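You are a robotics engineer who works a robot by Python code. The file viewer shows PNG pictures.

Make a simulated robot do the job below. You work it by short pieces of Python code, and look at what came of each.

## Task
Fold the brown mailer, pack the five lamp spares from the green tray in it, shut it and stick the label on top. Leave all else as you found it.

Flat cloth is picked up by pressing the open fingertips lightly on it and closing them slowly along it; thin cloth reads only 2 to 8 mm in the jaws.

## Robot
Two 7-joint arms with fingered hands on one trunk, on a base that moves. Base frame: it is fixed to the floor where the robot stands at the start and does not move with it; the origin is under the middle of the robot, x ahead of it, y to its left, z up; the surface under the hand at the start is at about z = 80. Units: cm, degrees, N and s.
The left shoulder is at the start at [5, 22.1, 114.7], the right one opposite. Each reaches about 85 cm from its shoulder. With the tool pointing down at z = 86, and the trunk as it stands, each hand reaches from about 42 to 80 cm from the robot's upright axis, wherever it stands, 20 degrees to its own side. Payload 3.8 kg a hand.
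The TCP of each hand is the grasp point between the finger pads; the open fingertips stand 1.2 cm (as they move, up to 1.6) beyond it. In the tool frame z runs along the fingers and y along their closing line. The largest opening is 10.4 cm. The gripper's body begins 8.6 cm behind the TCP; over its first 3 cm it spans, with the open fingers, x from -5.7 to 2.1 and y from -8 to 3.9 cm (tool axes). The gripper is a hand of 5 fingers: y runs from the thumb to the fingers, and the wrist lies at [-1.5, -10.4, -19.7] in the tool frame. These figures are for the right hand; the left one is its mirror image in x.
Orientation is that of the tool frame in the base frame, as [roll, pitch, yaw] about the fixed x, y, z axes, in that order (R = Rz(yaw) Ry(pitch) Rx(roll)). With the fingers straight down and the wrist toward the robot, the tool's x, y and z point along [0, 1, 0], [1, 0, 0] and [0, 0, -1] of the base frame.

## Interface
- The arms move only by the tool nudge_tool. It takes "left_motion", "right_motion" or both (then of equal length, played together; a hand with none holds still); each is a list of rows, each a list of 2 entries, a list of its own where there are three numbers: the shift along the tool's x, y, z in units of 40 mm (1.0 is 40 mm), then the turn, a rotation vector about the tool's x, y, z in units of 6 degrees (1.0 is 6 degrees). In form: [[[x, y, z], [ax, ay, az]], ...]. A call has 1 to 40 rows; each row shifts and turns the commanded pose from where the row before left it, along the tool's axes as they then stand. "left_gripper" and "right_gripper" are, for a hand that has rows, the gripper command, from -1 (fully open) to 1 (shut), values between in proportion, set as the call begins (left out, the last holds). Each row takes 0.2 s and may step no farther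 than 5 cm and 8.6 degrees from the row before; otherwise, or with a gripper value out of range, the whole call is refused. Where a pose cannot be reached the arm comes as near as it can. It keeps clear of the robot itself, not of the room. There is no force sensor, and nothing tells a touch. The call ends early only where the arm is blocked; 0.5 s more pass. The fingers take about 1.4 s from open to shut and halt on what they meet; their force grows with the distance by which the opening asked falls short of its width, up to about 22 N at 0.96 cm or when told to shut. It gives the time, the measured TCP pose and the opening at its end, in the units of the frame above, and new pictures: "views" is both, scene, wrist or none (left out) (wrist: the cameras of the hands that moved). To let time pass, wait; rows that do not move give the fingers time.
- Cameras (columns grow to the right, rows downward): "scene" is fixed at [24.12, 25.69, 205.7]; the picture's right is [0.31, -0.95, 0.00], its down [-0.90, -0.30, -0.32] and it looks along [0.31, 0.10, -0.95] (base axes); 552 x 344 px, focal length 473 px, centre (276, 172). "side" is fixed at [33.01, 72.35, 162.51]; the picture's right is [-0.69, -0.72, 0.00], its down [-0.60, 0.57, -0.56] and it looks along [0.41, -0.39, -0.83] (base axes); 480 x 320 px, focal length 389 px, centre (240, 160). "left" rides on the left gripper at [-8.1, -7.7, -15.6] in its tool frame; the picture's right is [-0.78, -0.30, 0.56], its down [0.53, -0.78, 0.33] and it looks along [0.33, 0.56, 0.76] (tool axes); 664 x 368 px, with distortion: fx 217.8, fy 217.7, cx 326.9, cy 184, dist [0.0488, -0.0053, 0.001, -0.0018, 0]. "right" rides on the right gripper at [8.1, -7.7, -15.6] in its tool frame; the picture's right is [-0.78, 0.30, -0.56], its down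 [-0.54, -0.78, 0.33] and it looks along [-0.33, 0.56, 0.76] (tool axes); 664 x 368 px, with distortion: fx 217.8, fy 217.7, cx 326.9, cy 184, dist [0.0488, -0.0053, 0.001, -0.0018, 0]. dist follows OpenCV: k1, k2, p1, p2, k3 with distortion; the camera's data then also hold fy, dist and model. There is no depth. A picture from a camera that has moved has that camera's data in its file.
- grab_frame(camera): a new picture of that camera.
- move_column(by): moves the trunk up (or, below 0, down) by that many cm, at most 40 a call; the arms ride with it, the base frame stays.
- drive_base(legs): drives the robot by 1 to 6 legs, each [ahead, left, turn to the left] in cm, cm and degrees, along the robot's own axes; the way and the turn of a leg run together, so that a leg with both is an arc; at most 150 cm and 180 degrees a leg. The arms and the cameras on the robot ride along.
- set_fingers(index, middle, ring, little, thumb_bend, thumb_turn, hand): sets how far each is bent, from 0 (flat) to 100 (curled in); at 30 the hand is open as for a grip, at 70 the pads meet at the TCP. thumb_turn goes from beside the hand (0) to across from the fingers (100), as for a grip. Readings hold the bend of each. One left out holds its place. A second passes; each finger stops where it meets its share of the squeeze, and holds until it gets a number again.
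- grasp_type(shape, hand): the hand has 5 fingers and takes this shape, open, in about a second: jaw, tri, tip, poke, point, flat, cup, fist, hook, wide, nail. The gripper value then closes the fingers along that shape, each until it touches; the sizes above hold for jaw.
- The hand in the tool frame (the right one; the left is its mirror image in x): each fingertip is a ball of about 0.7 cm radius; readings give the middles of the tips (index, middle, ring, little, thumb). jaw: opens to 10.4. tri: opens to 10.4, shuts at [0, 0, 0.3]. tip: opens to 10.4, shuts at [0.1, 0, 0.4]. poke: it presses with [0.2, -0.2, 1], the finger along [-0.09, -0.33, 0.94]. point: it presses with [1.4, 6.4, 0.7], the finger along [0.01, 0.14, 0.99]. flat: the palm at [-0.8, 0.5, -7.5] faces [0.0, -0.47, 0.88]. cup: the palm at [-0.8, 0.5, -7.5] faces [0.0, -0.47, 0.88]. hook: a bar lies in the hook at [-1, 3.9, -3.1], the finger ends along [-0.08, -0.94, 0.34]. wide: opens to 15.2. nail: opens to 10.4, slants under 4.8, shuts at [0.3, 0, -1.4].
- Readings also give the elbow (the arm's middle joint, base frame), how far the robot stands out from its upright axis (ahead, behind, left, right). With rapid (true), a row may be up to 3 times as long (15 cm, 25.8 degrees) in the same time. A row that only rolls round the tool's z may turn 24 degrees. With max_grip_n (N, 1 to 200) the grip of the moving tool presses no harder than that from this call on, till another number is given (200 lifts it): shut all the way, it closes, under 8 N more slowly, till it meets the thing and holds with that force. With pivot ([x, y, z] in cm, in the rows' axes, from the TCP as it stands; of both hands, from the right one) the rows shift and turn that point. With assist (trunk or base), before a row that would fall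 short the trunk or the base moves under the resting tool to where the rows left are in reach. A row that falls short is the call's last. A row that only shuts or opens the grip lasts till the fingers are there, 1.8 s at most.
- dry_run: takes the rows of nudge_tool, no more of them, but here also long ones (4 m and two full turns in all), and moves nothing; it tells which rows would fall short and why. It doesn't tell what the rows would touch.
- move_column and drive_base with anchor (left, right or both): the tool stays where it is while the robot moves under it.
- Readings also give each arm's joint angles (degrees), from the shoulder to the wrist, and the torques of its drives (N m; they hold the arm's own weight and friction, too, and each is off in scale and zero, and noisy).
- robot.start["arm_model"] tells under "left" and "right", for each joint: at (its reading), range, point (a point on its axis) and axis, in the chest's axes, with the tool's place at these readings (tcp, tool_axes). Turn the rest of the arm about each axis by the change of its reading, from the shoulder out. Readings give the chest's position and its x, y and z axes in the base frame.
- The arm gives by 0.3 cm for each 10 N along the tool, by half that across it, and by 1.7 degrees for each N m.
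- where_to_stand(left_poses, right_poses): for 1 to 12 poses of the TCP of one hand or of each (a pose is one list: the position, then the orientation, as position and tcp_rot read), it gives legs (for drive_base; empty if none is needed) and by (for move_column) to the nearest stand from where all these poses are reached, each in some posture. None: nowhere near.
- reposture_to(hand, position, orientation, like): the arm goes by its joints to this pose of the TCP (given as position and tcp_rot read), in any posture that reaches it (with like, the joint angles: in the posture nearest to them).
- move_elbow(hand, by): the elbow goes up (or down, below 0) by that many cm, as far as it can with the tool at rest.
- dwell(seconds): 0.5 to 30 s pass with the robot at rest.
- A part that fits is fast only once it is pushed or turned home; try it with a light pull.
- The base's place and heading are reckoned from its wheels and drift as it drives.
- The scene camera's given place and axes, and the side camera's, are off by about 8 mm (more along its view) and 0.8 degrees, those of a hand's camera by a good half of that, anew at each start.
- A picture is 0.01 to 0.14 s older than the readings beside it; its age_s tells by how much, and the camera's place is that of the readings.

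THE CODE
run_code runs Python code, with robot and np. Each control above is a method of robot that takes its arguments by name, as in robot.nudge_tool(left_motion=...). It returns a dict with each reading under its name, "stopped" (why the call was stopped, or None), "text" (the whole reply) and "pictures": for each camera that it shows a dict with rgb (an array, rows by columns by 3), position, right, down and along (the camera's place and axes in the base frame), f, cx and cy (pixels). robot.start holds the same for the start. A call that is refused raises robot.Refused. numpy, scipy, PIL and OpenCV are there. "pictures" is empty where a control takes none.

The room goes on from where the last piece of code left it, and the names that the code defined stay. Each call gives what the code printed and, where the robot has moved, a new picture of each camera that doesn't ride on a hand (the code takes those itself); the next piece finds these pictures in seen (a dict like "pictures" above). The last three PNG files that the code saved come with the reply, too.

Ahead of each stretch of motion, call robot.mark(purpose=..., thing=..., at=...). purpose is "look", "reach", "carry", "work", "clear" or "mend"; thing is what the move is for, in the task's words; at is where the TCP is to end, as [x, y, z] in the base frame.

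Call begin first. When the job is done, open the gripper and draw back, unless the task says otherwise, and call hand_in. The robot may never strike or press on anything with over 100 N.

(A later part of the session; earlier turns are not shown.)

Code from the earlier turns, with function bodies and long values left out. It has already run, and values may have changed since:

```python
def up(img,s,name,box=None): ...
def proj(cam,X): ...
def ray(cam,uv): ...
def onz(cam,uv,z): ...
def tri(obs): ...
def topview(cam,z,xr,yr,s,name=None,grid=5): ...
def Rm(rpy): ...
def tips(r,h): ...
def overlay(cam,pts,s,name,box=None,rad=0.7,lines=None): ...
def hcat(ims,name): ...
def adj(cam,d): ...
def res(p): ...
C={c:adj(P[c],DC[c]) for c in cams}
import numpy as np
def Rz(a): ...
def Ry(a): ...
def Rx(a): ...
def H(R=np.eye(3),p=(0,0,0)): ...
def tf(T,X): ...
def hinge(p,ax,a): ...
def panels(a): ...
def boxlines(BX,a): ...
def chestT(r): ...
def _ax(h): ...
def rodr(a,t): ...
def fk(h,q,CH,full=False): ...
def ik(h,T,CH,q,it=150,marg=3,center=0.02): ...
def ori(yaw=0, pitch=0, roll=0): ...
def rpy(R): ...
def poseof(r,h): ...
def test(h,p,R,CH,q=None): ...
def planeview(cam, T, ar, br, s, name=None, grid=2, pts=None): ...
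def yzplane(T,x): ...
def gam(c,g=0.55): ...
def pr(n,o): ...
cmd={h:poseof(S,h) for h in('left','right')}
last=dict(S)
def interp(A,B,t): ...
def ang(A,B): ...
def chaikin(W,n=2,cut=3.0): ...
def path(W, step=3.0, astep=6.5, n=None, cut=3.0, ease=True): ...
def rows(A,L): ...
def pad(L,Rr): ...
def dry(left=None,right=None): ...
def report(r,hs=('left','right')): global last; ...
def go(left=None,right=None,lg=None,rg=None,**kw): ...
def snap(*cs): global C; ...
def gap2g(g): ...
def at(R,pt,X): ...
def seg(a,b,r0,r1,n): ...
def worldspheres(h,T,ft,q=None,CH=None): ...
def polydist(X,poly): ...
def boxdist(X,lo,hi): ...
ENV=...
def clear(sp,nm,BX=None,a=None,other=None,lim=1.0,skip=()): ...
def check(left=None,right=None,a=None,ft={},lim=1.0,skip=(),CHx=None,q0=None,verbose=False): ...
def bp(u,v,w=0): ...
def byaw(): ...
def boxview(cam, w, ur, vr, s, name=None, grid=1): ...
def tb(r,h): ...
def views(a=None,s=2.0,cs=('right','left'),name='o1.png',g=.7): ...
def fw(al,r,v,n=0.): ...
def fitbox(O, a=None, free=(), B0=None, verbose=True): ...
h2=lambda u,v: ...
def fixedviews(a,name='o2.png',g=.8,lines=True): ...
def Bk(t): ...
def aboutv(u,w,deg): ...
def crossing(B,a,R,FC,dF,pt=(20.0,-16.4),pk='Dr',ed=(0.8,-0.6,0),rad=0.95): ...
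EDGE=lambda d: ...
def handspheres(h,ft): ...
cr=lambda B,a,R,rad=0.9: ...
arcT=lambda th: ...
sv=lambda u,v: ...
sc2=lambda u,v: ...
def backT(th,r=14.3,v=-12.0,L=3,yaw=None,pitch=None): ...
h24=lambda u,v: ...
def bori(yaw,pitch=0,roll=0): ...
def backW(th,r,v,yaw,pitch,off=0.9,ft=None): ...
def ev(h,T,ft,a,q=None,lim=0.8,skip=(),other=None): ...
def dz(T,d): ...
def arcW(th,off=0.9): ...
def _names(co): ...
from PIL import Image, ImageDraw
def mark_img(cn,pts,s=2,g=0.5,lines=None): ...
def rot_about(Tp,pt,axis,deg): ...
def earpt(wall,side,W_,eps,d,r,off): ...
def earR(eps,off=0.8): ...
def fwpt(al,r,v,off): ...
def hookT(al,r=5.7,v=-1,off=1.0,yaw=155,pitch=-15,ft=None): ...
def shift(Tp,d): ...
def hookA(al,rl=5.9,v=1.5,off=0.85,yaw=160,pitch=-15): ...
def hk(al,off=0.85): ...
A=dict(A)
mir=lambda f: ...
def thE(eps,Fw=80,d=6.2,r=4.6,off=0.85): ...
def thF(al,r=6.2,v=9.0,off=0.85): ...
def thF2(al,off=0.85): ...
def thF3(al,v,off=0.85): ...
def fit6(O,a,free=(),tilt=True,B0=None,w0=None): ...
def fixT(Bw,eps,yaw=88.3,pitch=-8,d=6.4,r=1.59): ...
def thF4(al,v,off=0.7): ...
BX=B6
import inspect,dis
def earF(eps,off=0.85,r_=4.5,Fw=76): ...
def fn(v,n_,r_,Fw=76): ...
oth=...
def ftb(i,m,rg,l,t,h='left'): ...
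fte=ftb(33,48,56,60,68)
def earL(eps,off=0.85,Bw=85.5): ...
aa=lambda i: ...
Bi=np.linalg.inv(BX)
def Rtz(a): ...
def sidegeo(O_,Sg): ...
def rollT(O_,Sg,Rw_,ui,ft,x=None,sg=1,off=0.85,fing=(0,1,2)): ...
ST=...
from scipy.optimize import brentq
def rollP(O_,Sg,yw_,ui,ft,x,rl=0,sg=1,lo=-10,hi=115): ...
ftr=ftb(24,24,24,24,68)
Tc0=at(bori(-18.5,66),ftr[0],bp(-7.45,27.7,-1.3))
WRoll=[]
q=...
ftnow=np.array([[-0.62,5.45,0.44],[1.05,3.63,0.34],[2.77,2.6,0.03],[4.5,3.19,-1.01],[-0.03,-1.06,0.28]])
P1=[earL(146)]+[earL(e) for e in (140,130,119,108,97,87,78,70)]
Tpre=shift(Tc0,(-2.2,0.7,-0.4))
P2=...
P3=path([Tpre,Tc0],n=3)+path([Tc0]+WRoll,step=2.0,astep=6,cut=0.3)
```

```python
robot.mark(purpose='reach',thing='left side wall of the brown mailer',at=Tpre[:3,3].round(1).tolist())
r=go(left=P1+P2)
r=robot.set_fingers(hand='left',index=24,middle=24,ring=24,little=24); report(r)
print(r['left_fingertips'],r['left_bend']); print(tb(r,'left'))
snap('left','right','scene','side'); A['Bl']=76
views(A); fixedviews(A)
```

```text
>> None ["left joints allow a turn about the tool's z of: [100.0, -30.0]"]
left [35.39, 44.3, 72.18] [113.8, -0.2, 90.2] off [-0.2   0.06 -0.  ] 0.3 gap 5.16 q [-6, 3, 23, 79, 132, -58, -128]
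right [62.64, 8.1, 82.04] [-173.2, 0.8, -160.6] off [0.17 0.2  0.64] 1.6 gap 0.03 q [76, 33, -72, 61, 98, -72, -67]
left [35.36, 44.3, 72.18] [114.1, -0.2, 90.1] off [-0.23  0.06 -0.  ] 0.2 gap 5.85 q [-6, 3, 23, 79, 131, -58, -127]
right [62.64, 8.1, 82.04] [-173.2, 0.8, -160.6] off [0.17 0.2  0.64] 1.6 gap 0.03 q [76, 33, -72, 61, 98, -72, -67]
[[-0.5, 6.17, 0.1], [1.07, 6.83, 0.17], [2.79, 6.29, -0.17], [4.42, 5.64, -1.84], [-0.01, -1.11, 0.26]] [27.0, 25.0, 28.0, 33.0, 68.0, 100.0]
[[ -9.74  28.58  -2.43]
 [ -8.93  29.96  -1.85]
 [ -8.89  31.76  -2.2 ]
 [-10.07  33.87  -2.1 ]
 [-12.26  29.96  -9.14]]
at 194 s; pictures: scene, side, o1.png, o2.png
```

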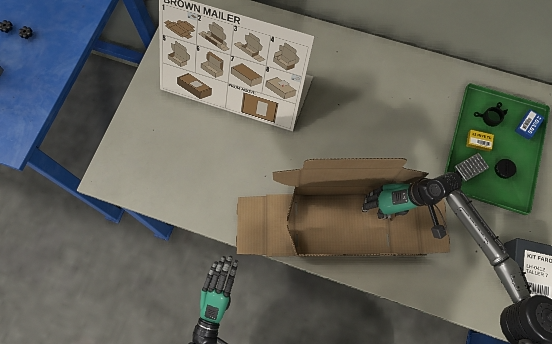

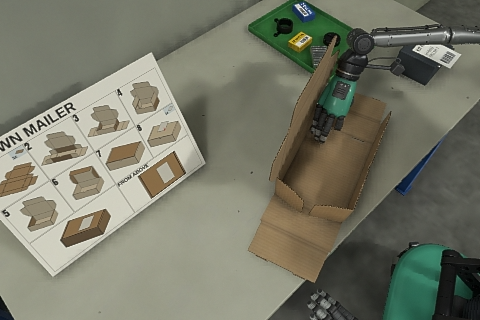

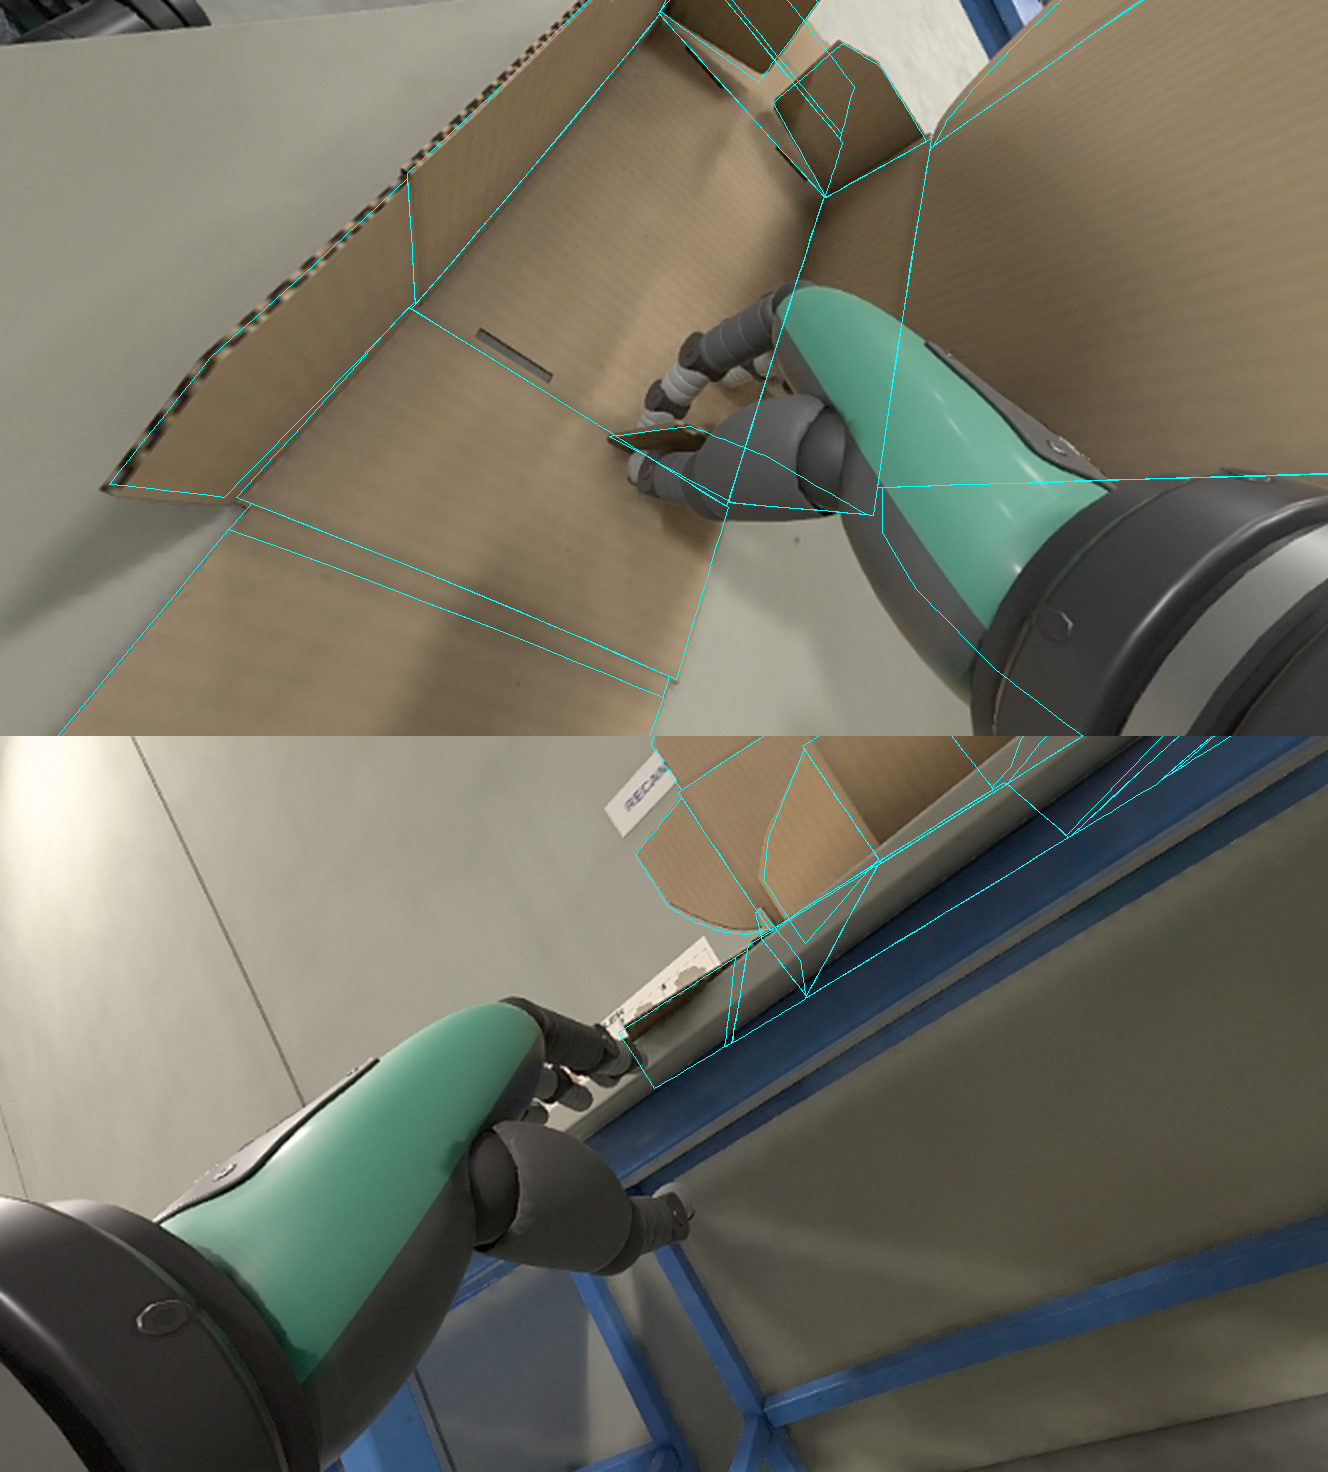

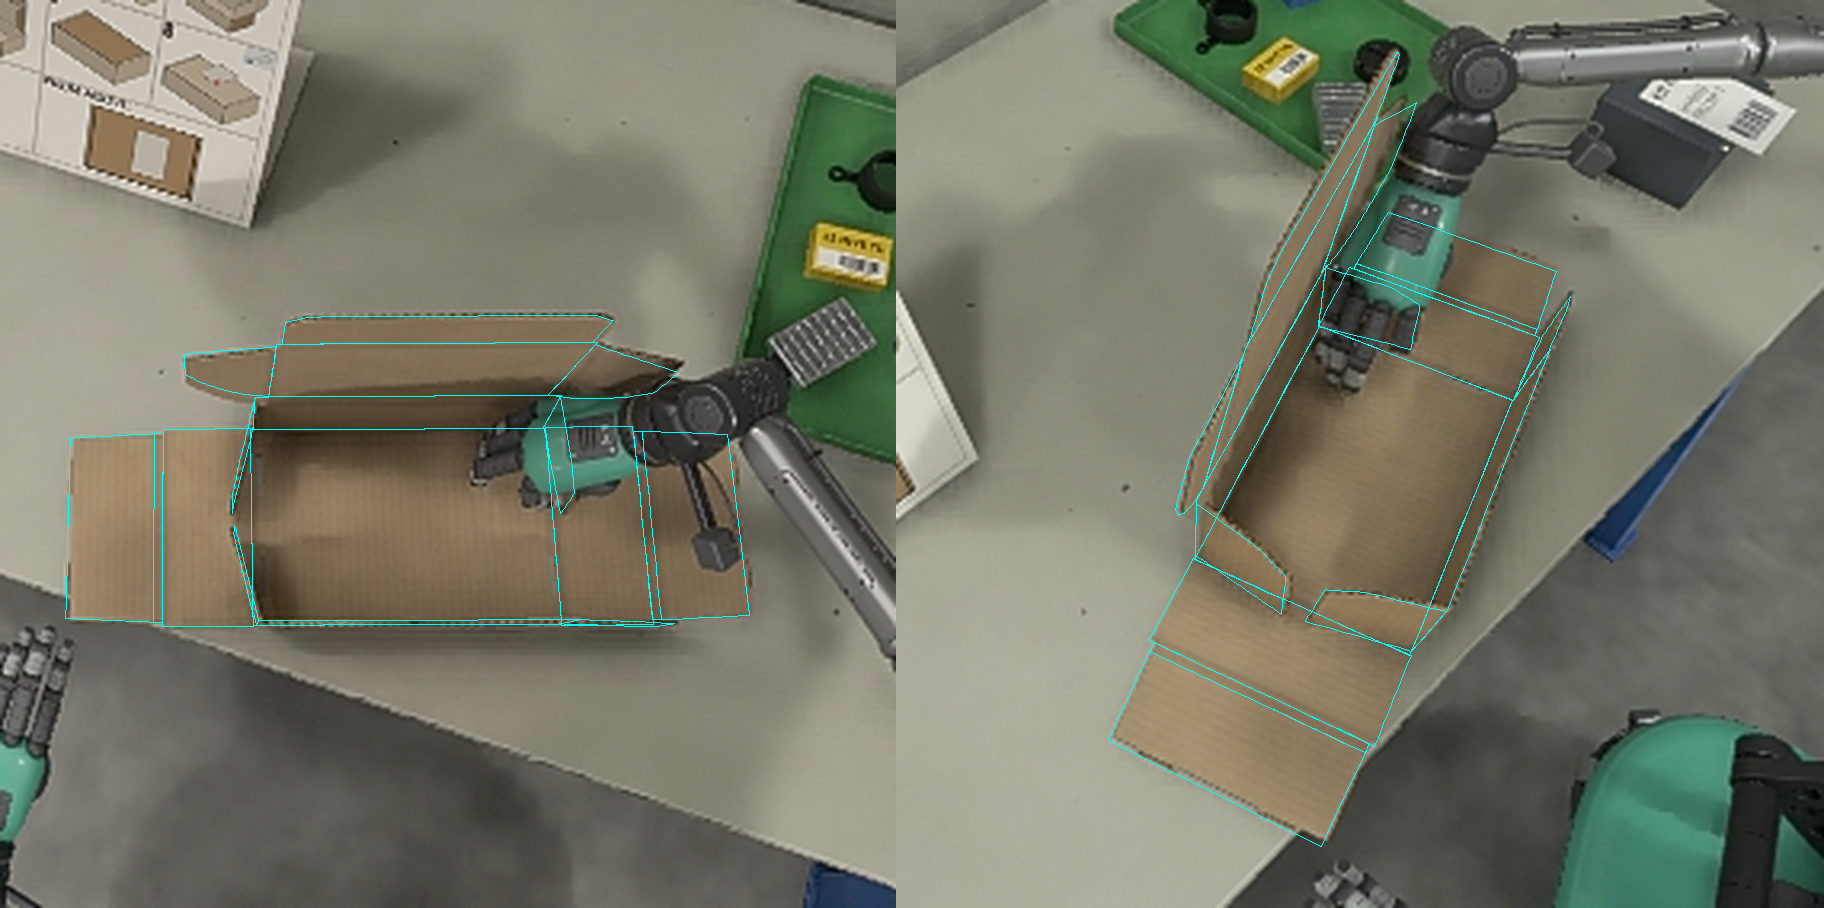

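```python
def zoom(cn,cx,cy,w=60,h=40,s=10,pts=(),lines=(),name='o3.png',g=0.6):
    im=C[cn]['rgb'].astype(float)/255; im=(im**g*255).astype(np.uint8)
    x0,y0=int(cx-w),int(cy-h); I=Image.fromarray(im).crop((x0,y0,x0+2*w,y0+2*h)).resize((2*w*s,2*h*s),Image.BICUBIC); d_=ImageDraw.Draw(I)
    f=lambda X:((np.array(proj(C[cn],np.array(X,float))).reshape(-1,2)+0.5-[x0,y0])*s)
    for X in pts:
        p_=f([X])[0]; d_.ellipse([p_[0]-4,p_[1]-4,p_[0]+4,p_[1]+4],outline=(255,0,0))
    for Ln in lines:
        Ln=np.array(Ln,float); Q=np.vstack([np.linspace(Ln[i],Ln[i+1],12) for i in range(len(Ln)-1)]); d_.line([tuple(p_) for p_ in f(Q)],fill=(0,255,255))
    if name: I.save(name)
    return I
zoom('left',340,135,70,50,9,pts=[bp(-7.8,28.38,0),tips(last,'left')[0]],lines=[[(41.35,25,80.1),(41.35,60,80.1)],[bp(-8.15,21.1,0),bp(-7.8,28.38,0),bp(-5,28.38,0)]])
```

```text
at 194 s; pictures: o3.png
```

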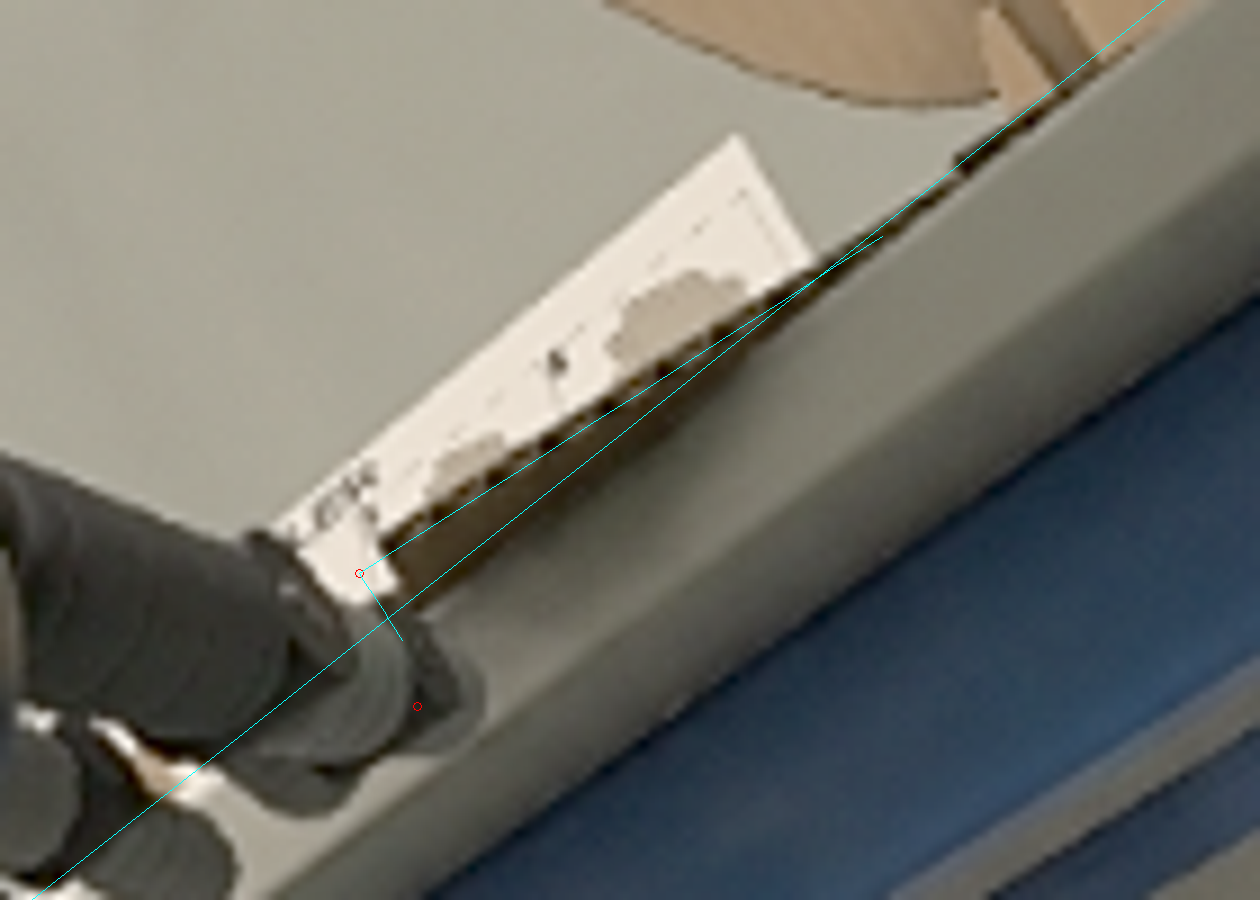

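```python
ftr=np.array([[-0.58,6.75,-0.1],[1.07,6.88,0.1],[2.79,6.9,-0.4],[4.42,6.5,-2.4],[-0.01,-1.1,0.27]])
Tc0=at(bori(-18.5,66),ftr[0],bp(-7.25,27.3,-1.3)); print(tf(Tc0,ftr[0]))
Tc1=at(bori(-18.5,66),ftr[0],bp(-7.2,27.3,-0.2))
SR=[(6,6,-18.5,67,-6.9,6.0),(15,15,-20,68,-6.5,5.8),(25,25,-24,70,-6.2,5.6),(34,34,-34,76,-5.9,5.5),(42,42,-46,84,-5.8,5.4),(50,50,-58,None,-5.8,5.3),(62,55,-70,None,-5.8,5.2),(76,58,-79,None,-5.8,5.2),(90,62,-85,None,-5.8,5.2),(90,76,-88,None,-5.8,5.2),(90,90,-90,None,-5.8,5.2)]
WRoll=[]
for O_,Sg,yw_,pt_,ui,x in SR:
    if pt_: Tq,info=rollT(O_,Sg,bori(yw_,pt_),ui,ftr,x,fing=(0,))
    else: Tq,info=rollP(O_,Sg,yw_,ui,ftr,x,hi=125-O_*0.5,lo=10)
    WRoll.append(Tq); print(O_,Sg,info)
Pq=path([cmd['left'],Tc0],n=4)+[Tc0,Tc1]+path([Tc1]+WRoll[:3],n=7,cut=0.3,ease=False)
robot.mark(purpose='work',thing='left side wall of the brown mailer',at=WRoll[-1][:3,3].round(1).tolist())
r=go(left=Pq)
print(r['left_fingertips'],r['left_bend']); print(tb(r,'left'))
snap('left','right','scene','side')
a=dict(A,Ol=25,Il=25); views(a); fixedviews(a)
```

```text
[40.74 43.37 78.9 ]
6 6 k0 x 6.0 | thumb r 15.0 off 7.7 u -9.3 | idx [27.1  1.3] th [28.5 -6. ]
15 15 k0 x 5.8 | thumb r 13.6 off 6.8 u -8.7 | idx [26.2  4.4] th [27.6 -3. ]
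25 25 k0 x 5.6 | thumb r 11.9 off 5.7 u -8.1 | idx [24.5  7.4] th [25.9 -0.1]
34 34 k0 x 5.5 | thumb r 10.1 off 4.5 u -6.9 | idx [22.4  9.6] th [23.7  1.9]
42 42 k0 x 5.4 | thumb r 8.1 off 3.1 u -5.7 | idx [20.1 11. ] th [20.9  3.2]
50 50 p94 k0 x 5.3 | thumb r 6.0 off 0.9 u -4.9 | idx [17.7 11.9] th [17.3  4.1]
62 55 p77 k0 x 5.2 | thumb r 5.8 off 0.8 u -5.7 | idx [14.7 12.4] th [16.2  4.7]
76 58 p61 k0 x 5.2 | thumb r 5.7 off 0.9 u -5.9 | idx [11.4 12.4] th [15.   5.4]
90 62 p44 k1 x 5.3 | thumb r 5.7 off 0.8 u -5.7 | idx [ 8.2 11.5] th [13.6  5.7]
90 76 p36 k1 x 5.3 | thumb r 5.4 off 0.8 u -5.4 | idx [ 7.5 10.3] th [13.6  5.4]
90 90 p30 k1 x 5.4 | thumb r 4.7 off 0.8 u -5.2 | idx [7. 9.] th [13.6  4.7]
>> None ["left joints allow a turn about the tool's z of: [320.0, -110.0]"]
left [40.28, 41.87, 81.18] [110.1, 0.1, 84.8] off [-0.21  0.06 -0.03] 0.3 gap 5.84 q [-6, 7, 15, 93, 132, -48, -118]
right [62.83, 8.18, 82.11] [-173.0, 0.7, -160.6] off [0.36 0.28 0.71] 1.4 gap 0.03 q [76, 33, -72, 61, 98, -73, -67]
[[-0.64, 6.17, 0.03], [1.08, 6.85, 0.27], [2.82, 6.87, -0.2], [4.54, 6.1, -2.05], [0.04, -1.11, 0.33]] [27.0, 24.0, 24.0, 25.0, 67.0, 100.0]
[[-6.45 24.58  6.77]
 [-5.34 25.97  7.32]
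 [-5.03 27.74  7.5 ]
 [-6.17 30.12  7.41]
 [-8.21 26.09 -0.18]]
at 197 s; pictures: scene, side, o1.png, o2.png
```

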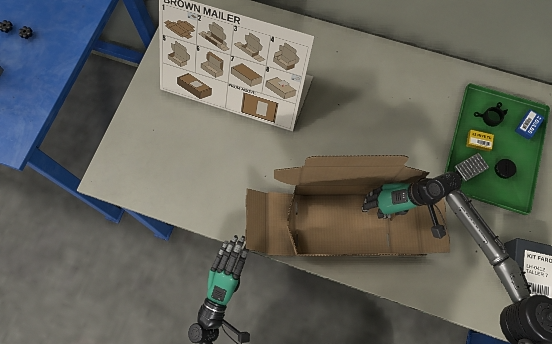

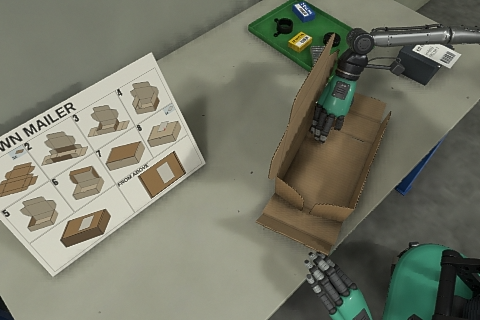

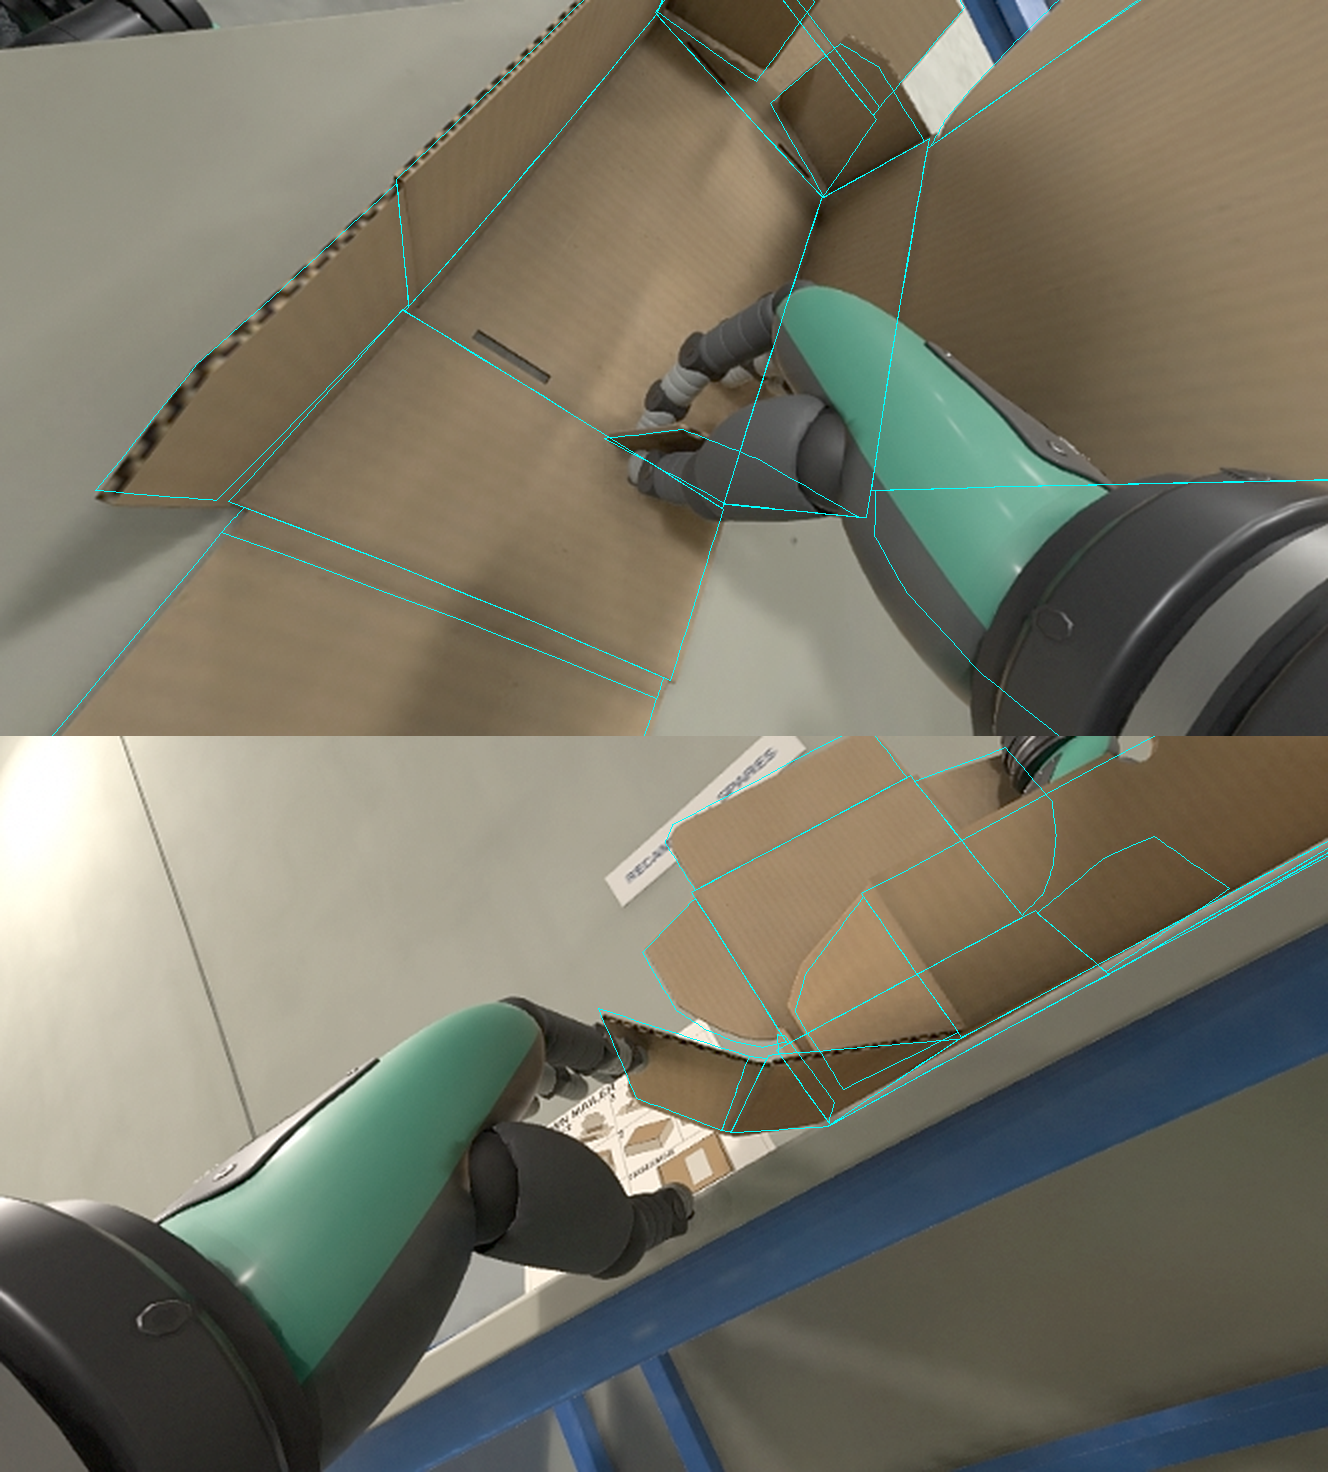

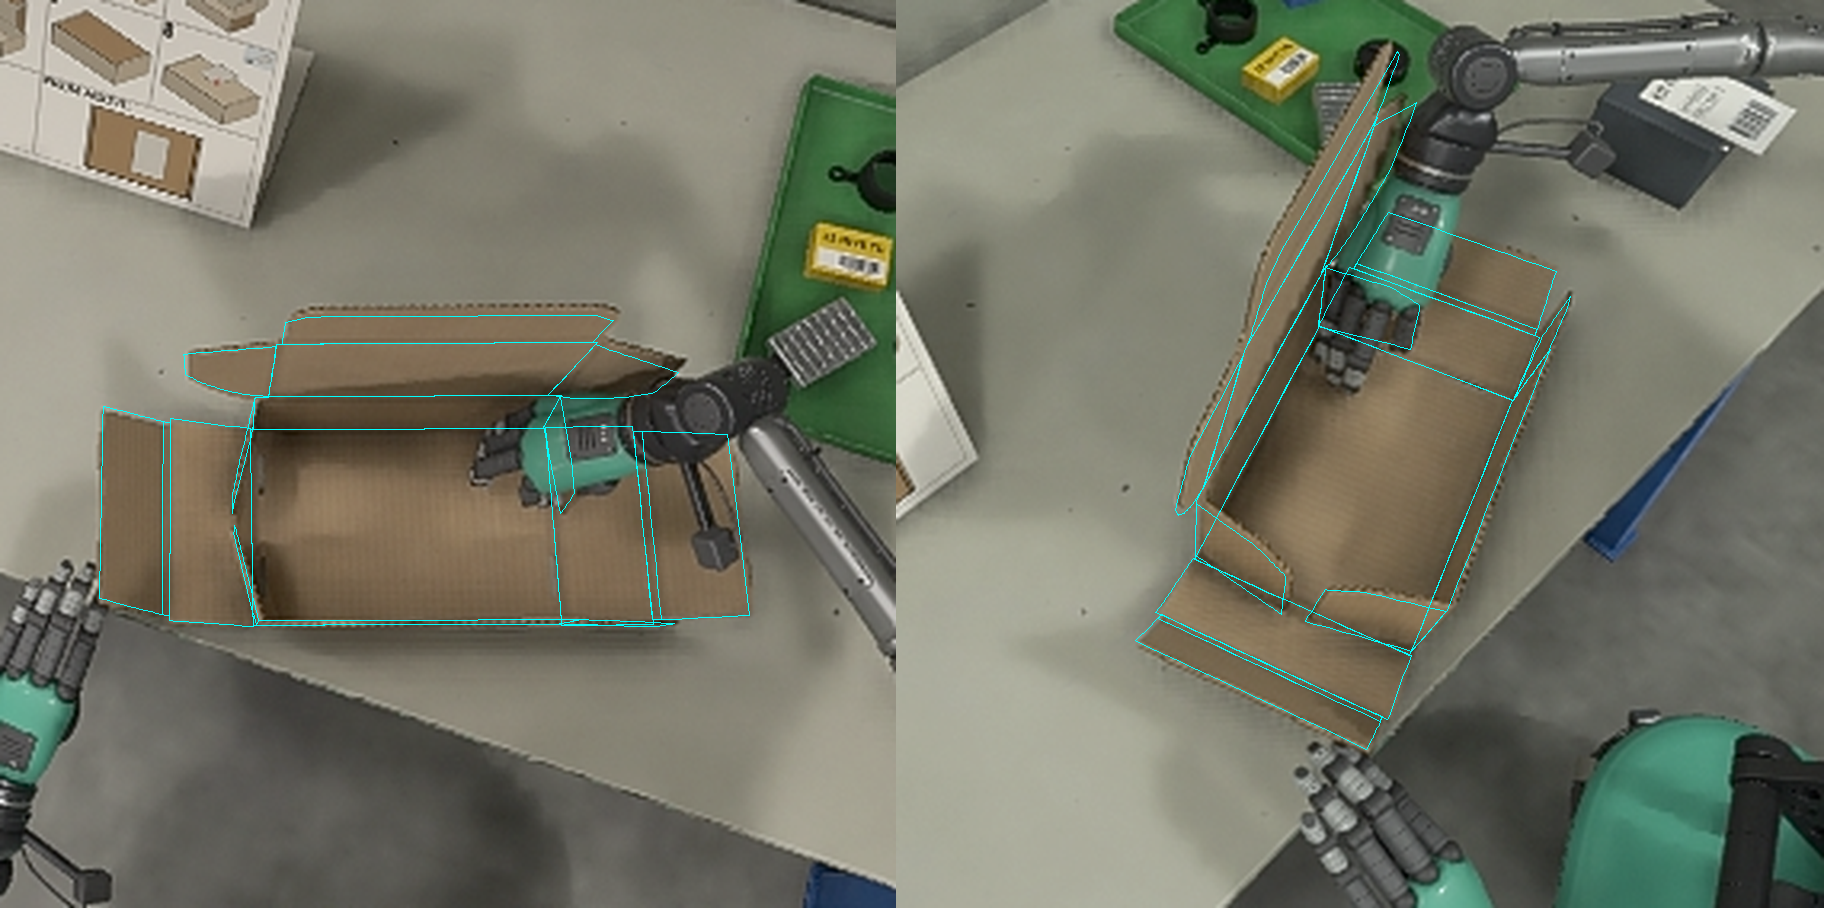

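```python
ftr=np.array([[-0.6,6.25,0.03],[1.08,6.85,0.27],[2.82,6.87,-0.2],[4.54,6.1,-2.05],[0.0,-1.11,0.3]])
SR=[(34,34,-34,76,-5.8,5.4),(42,42,-46,84,-5.7,5.3),(52,50,-58,None,-5.7,5.1),(62,55,-70,None,-5.7,5.0),(76,58,-79,None,-5.7,5.0),(90,62,-85,None,-5.7,5.0),(90,76,-88,None,-5.7,5.0),(90,90,-90,None,-5.7,5.0)]
WRoll=[];q=None
for O_,Sg,yw_,pt_,ui,x in SR:
    if pt_: Tq,info=rollT(O_,Sg,bori(yw_,pt_),ui,ftr,x)
    else: Tq,info=rollP(O_,Sg,yw_,ui,ftr,x,hi=125-O_*0.5,lo=10)
    WRoll.append(Tq); print(O_,Sg,info); q=ev('left',Tq,ftr,dict(A,Ol=O_,Il=Sg,Bl=90,Fl=90),q,lim=0.9)
```

```text
34 34 k0 x 5.4 | thumb r 10.3 off 4.2 u -6.7 | idx [22.3  9.5] th [23.7  2.3]
  e0.0 [2, 9, 13, 86, 134, -59, -116] Il/index_tip 0.1; Il/index 0.5; table/thumb 0.9
42 42 k0 x 5.3 | thumb r 8.4 off 2.8 u -5.6 | idx [20.1 10.9] th [20.9  3.6]
  e0.0 [12, 10, 10, 72, 137, -73, -116] Il/index_tip 0.1; Il/index 0.7
52 50 p91 k0 x 5.1 | thumb r 6.4 off 0.9 u -5.0 | idx [17.4 11.8] th [17.4  4.5]
  e0.0 [23, 9, 6, 56, 139, -87, -115] Il/index_tip 0.1; Ol/thumb_tip 0.1; table/palm 0.5; Sl/thumb_tip 0.7; Il/index 0.8; Il/middle_tip 0.9
62 55 p76 k0 x 5.0 | thumb r 6.2 off 0.8 u -5.6 | idx [14.8 12.3] th [16.4  5. ]
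  e0.0 [26, 17, -1, 62, 131, -85, -102] Ol/thumb_tip 0.1; Il/index_tip 0.1; Il/middle_tip 0.5; Sl/thumb_tip 0.8
76 58 p60 k0 x 5.0 | thumb r 6.1 off 0.9 u -5.8 | idx [11.6 12.2] th [15.1  5.8]
  e0.0 [31, 23, -9, 68, 121, -83, -91] Ol/thumb_tip 0.1; Il/index_tip 0.1; Il/middle_tip 0.2; Sl/thumb_tip 0.9
90 62 p43 k1 x 5.5 | thumb r 6.1 off 0.8 u -5.6 | idx [ 8.4 11.3] th [13.6  6.1]
  e0.0 [39, 27, -18, 73, 111, -82, -82] Il/middle_tip 0.1; Ol/thumb_tip 0.1; Il/index_tip 0.1; Fl/thumb_tip 0.3; Il/ring_tip 0.6
90 76 p34 k1 x 5.6 | thumb r 5.8 off 0.8 u -5.3 | idx [ 7.7 10.2] th [13.6  5.8]
  e0.0 [43, 28, -23, 73, 106, -83, -78] Ol/thumb_tip 0.1; Il/middle_tip 0.1; Il/index_tip 0.1; Fl/thumb_tip 0.3; Il/ring_tip 0.5
90 90 p28 k0 x 5.0 | thumb r 5.3 off 0.8 u -5.1 | idx [7.2 8.9] th [13.6  5.3]
  e0.0 [47, 28, -27, 73, 102, -84, -77] Il/index_tip 0.1; Ol/thumb_tip 0.1; Il/middle_tip 0.1; Fl/thumb_tip 0.3; Il/ring_tip 0.6; Il/index 0.8
at 197 s; pictures: none, as the robot has not moved
```

```python
WRoll[2],_=rollP(52,50,-54,-5.7,ftr,5.1,hi=100,lo=10)
Pq=path([cmd['left']]+WRoll[:4],step=1.6,astep=5,cut=0.3); print(len(Pq))
r=go(left=Pq)
print(r['left_fingertips'],r['left_bend']); print(tb(r,'left'))
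snap('left','right','scene','side')
a=dict(A,Ol=62,Il=55,Fl=82,Bl=82); views(a); fixedviews(a)
```

```text
14
>> None ["left joints allow a turn about the tool's z of: [80.0, -100.0]"]
left [45.64, 33.65, 86.43] [103.6, -0.2, 38.9] off [-0.06  0.06  0.04] 0.4 gap 6.53 q [26, 18, -3, 62, 134, -84, -103]
right [62.72, 8.26, 82.08] [-173.2, 0.8, -160.5] off [0.25 0.36 0.68] 1.5 gap 0.06 q [76, 33, -71, 61, 99, -73, -67]
[[-0.95, 6.89, -0.21], [1.24, 6.91, 0.21], [2.82, 6.87, -0.2], [4.54, 6.1, -2.05], [-0.13, -1.02, 0.33]] [23.0, 24.0, 24.0, 25.0, 68.0, 100.0]
[[-6.12 14.86 12.97]
 [-3.92 15.24 12.9 ]
 [-2.58 16.17 12.96]
 [-1.66 18.62 12.66]
 [-5.79 16.41  5.16]]
at 200 s; pictures: scene, side, o1.png, o2.png
```

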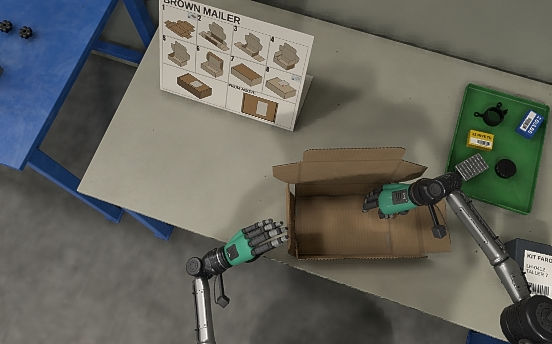

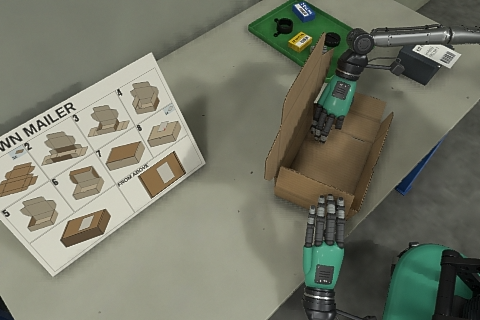

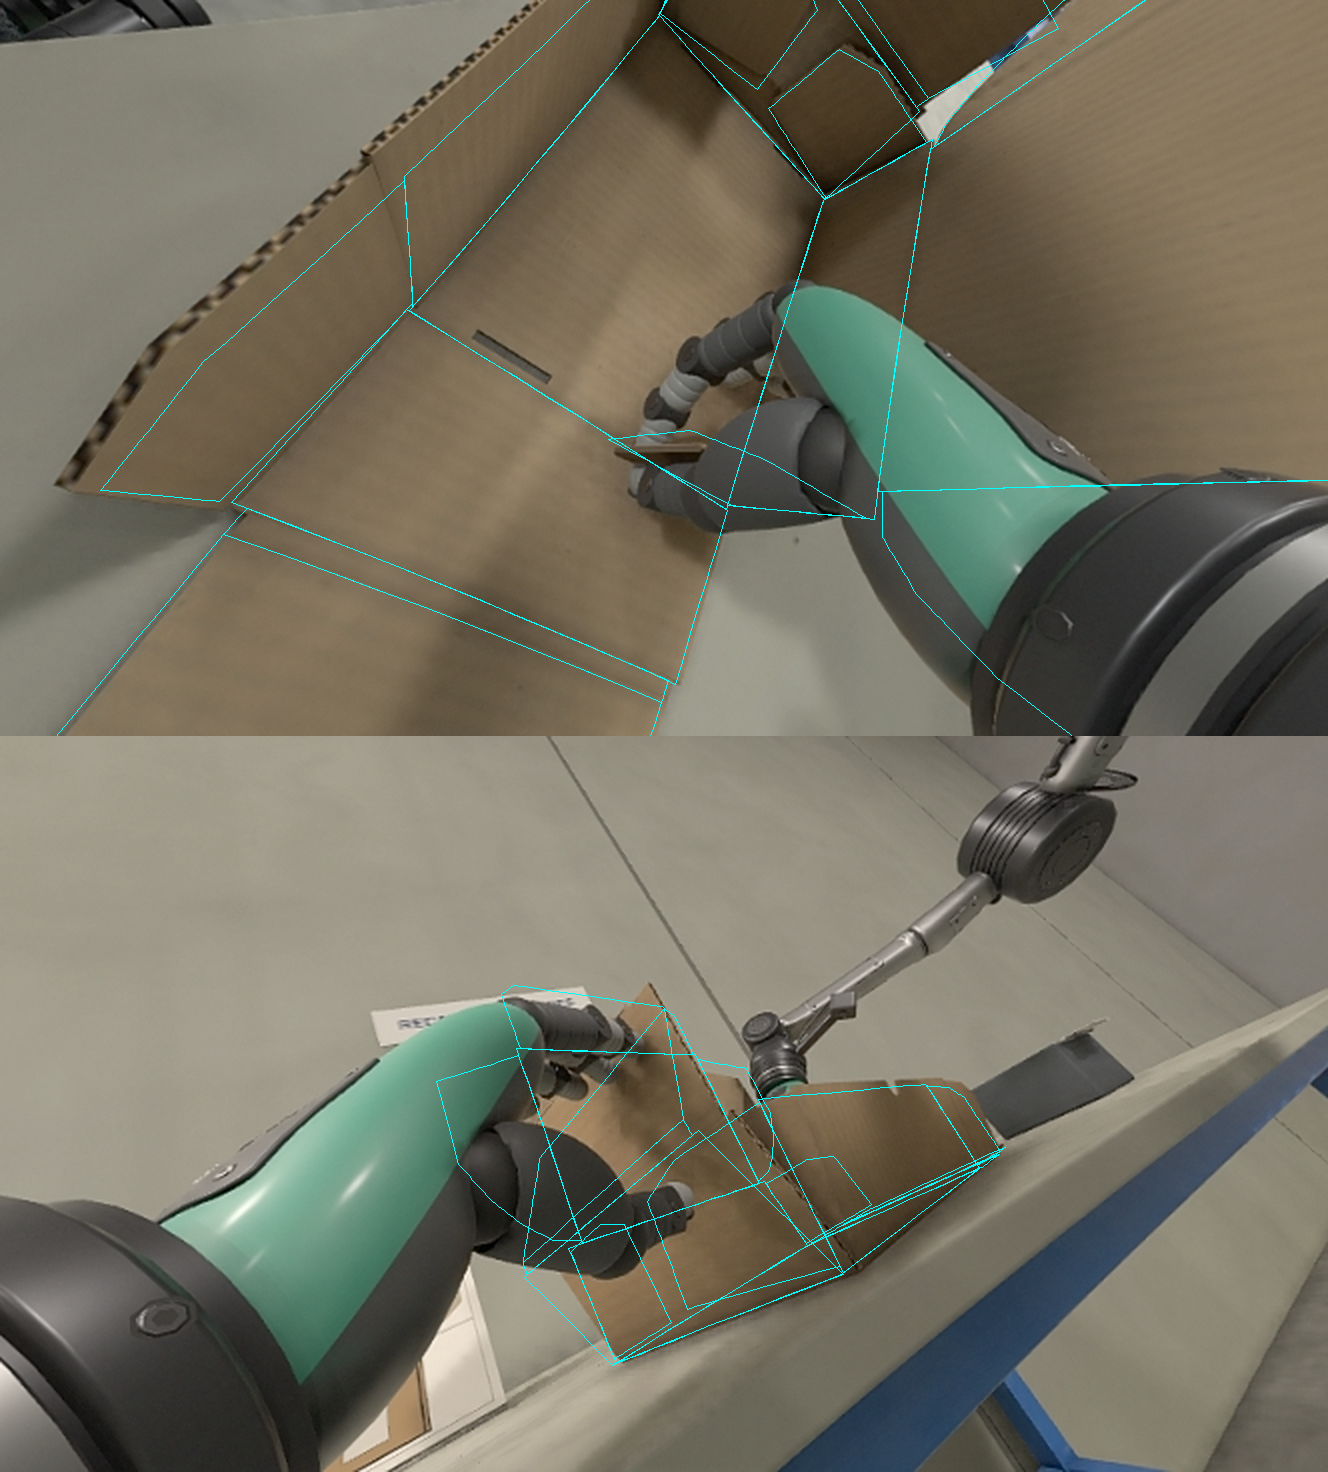

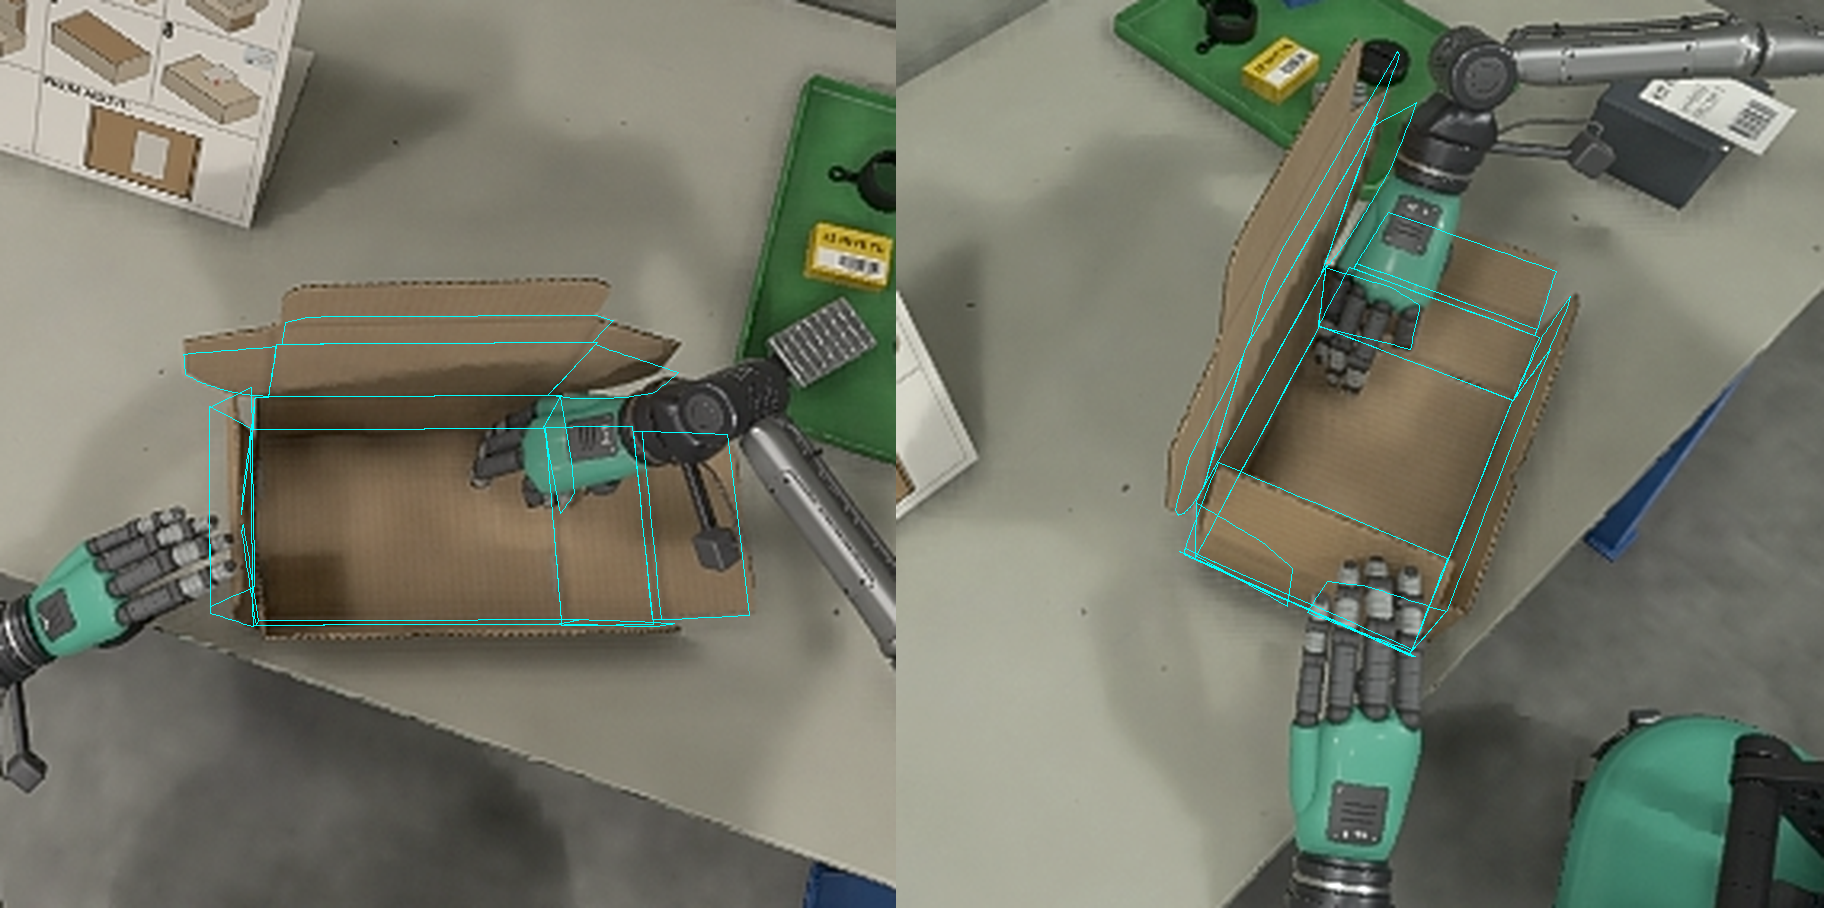

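```python
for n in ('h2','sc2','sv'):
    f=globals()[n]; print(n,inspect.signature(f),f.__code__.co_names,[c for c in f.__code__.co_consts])
def raw(cs=('right','left'),s=2.0,g=0.6,name='o1.png'):
    ims=[Image.fromarray(((C[c]['rgb']/255.)**g*255).astype(np.uint8)).resize((int(C[c]['rgb'].shape[1]*s),int(C[c]['rgb'].shape[0]*s)),Image.BICUBIC) for c in cs]
    I=Image.new('RGB',(max(i.width for i in ims),sum(i.height for i in ims))); y=0
    for i in ims: I.paste(i,(0,y)); y+=i.height
    I.save(name)
raw(g=0.55); fixedviews(a,lines=False)
```

```text
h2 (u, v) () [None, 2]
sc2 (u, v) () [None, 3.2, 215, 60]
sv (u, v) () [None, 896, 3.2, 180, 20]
at 200 s; pictures: o1.png, o2.png
```

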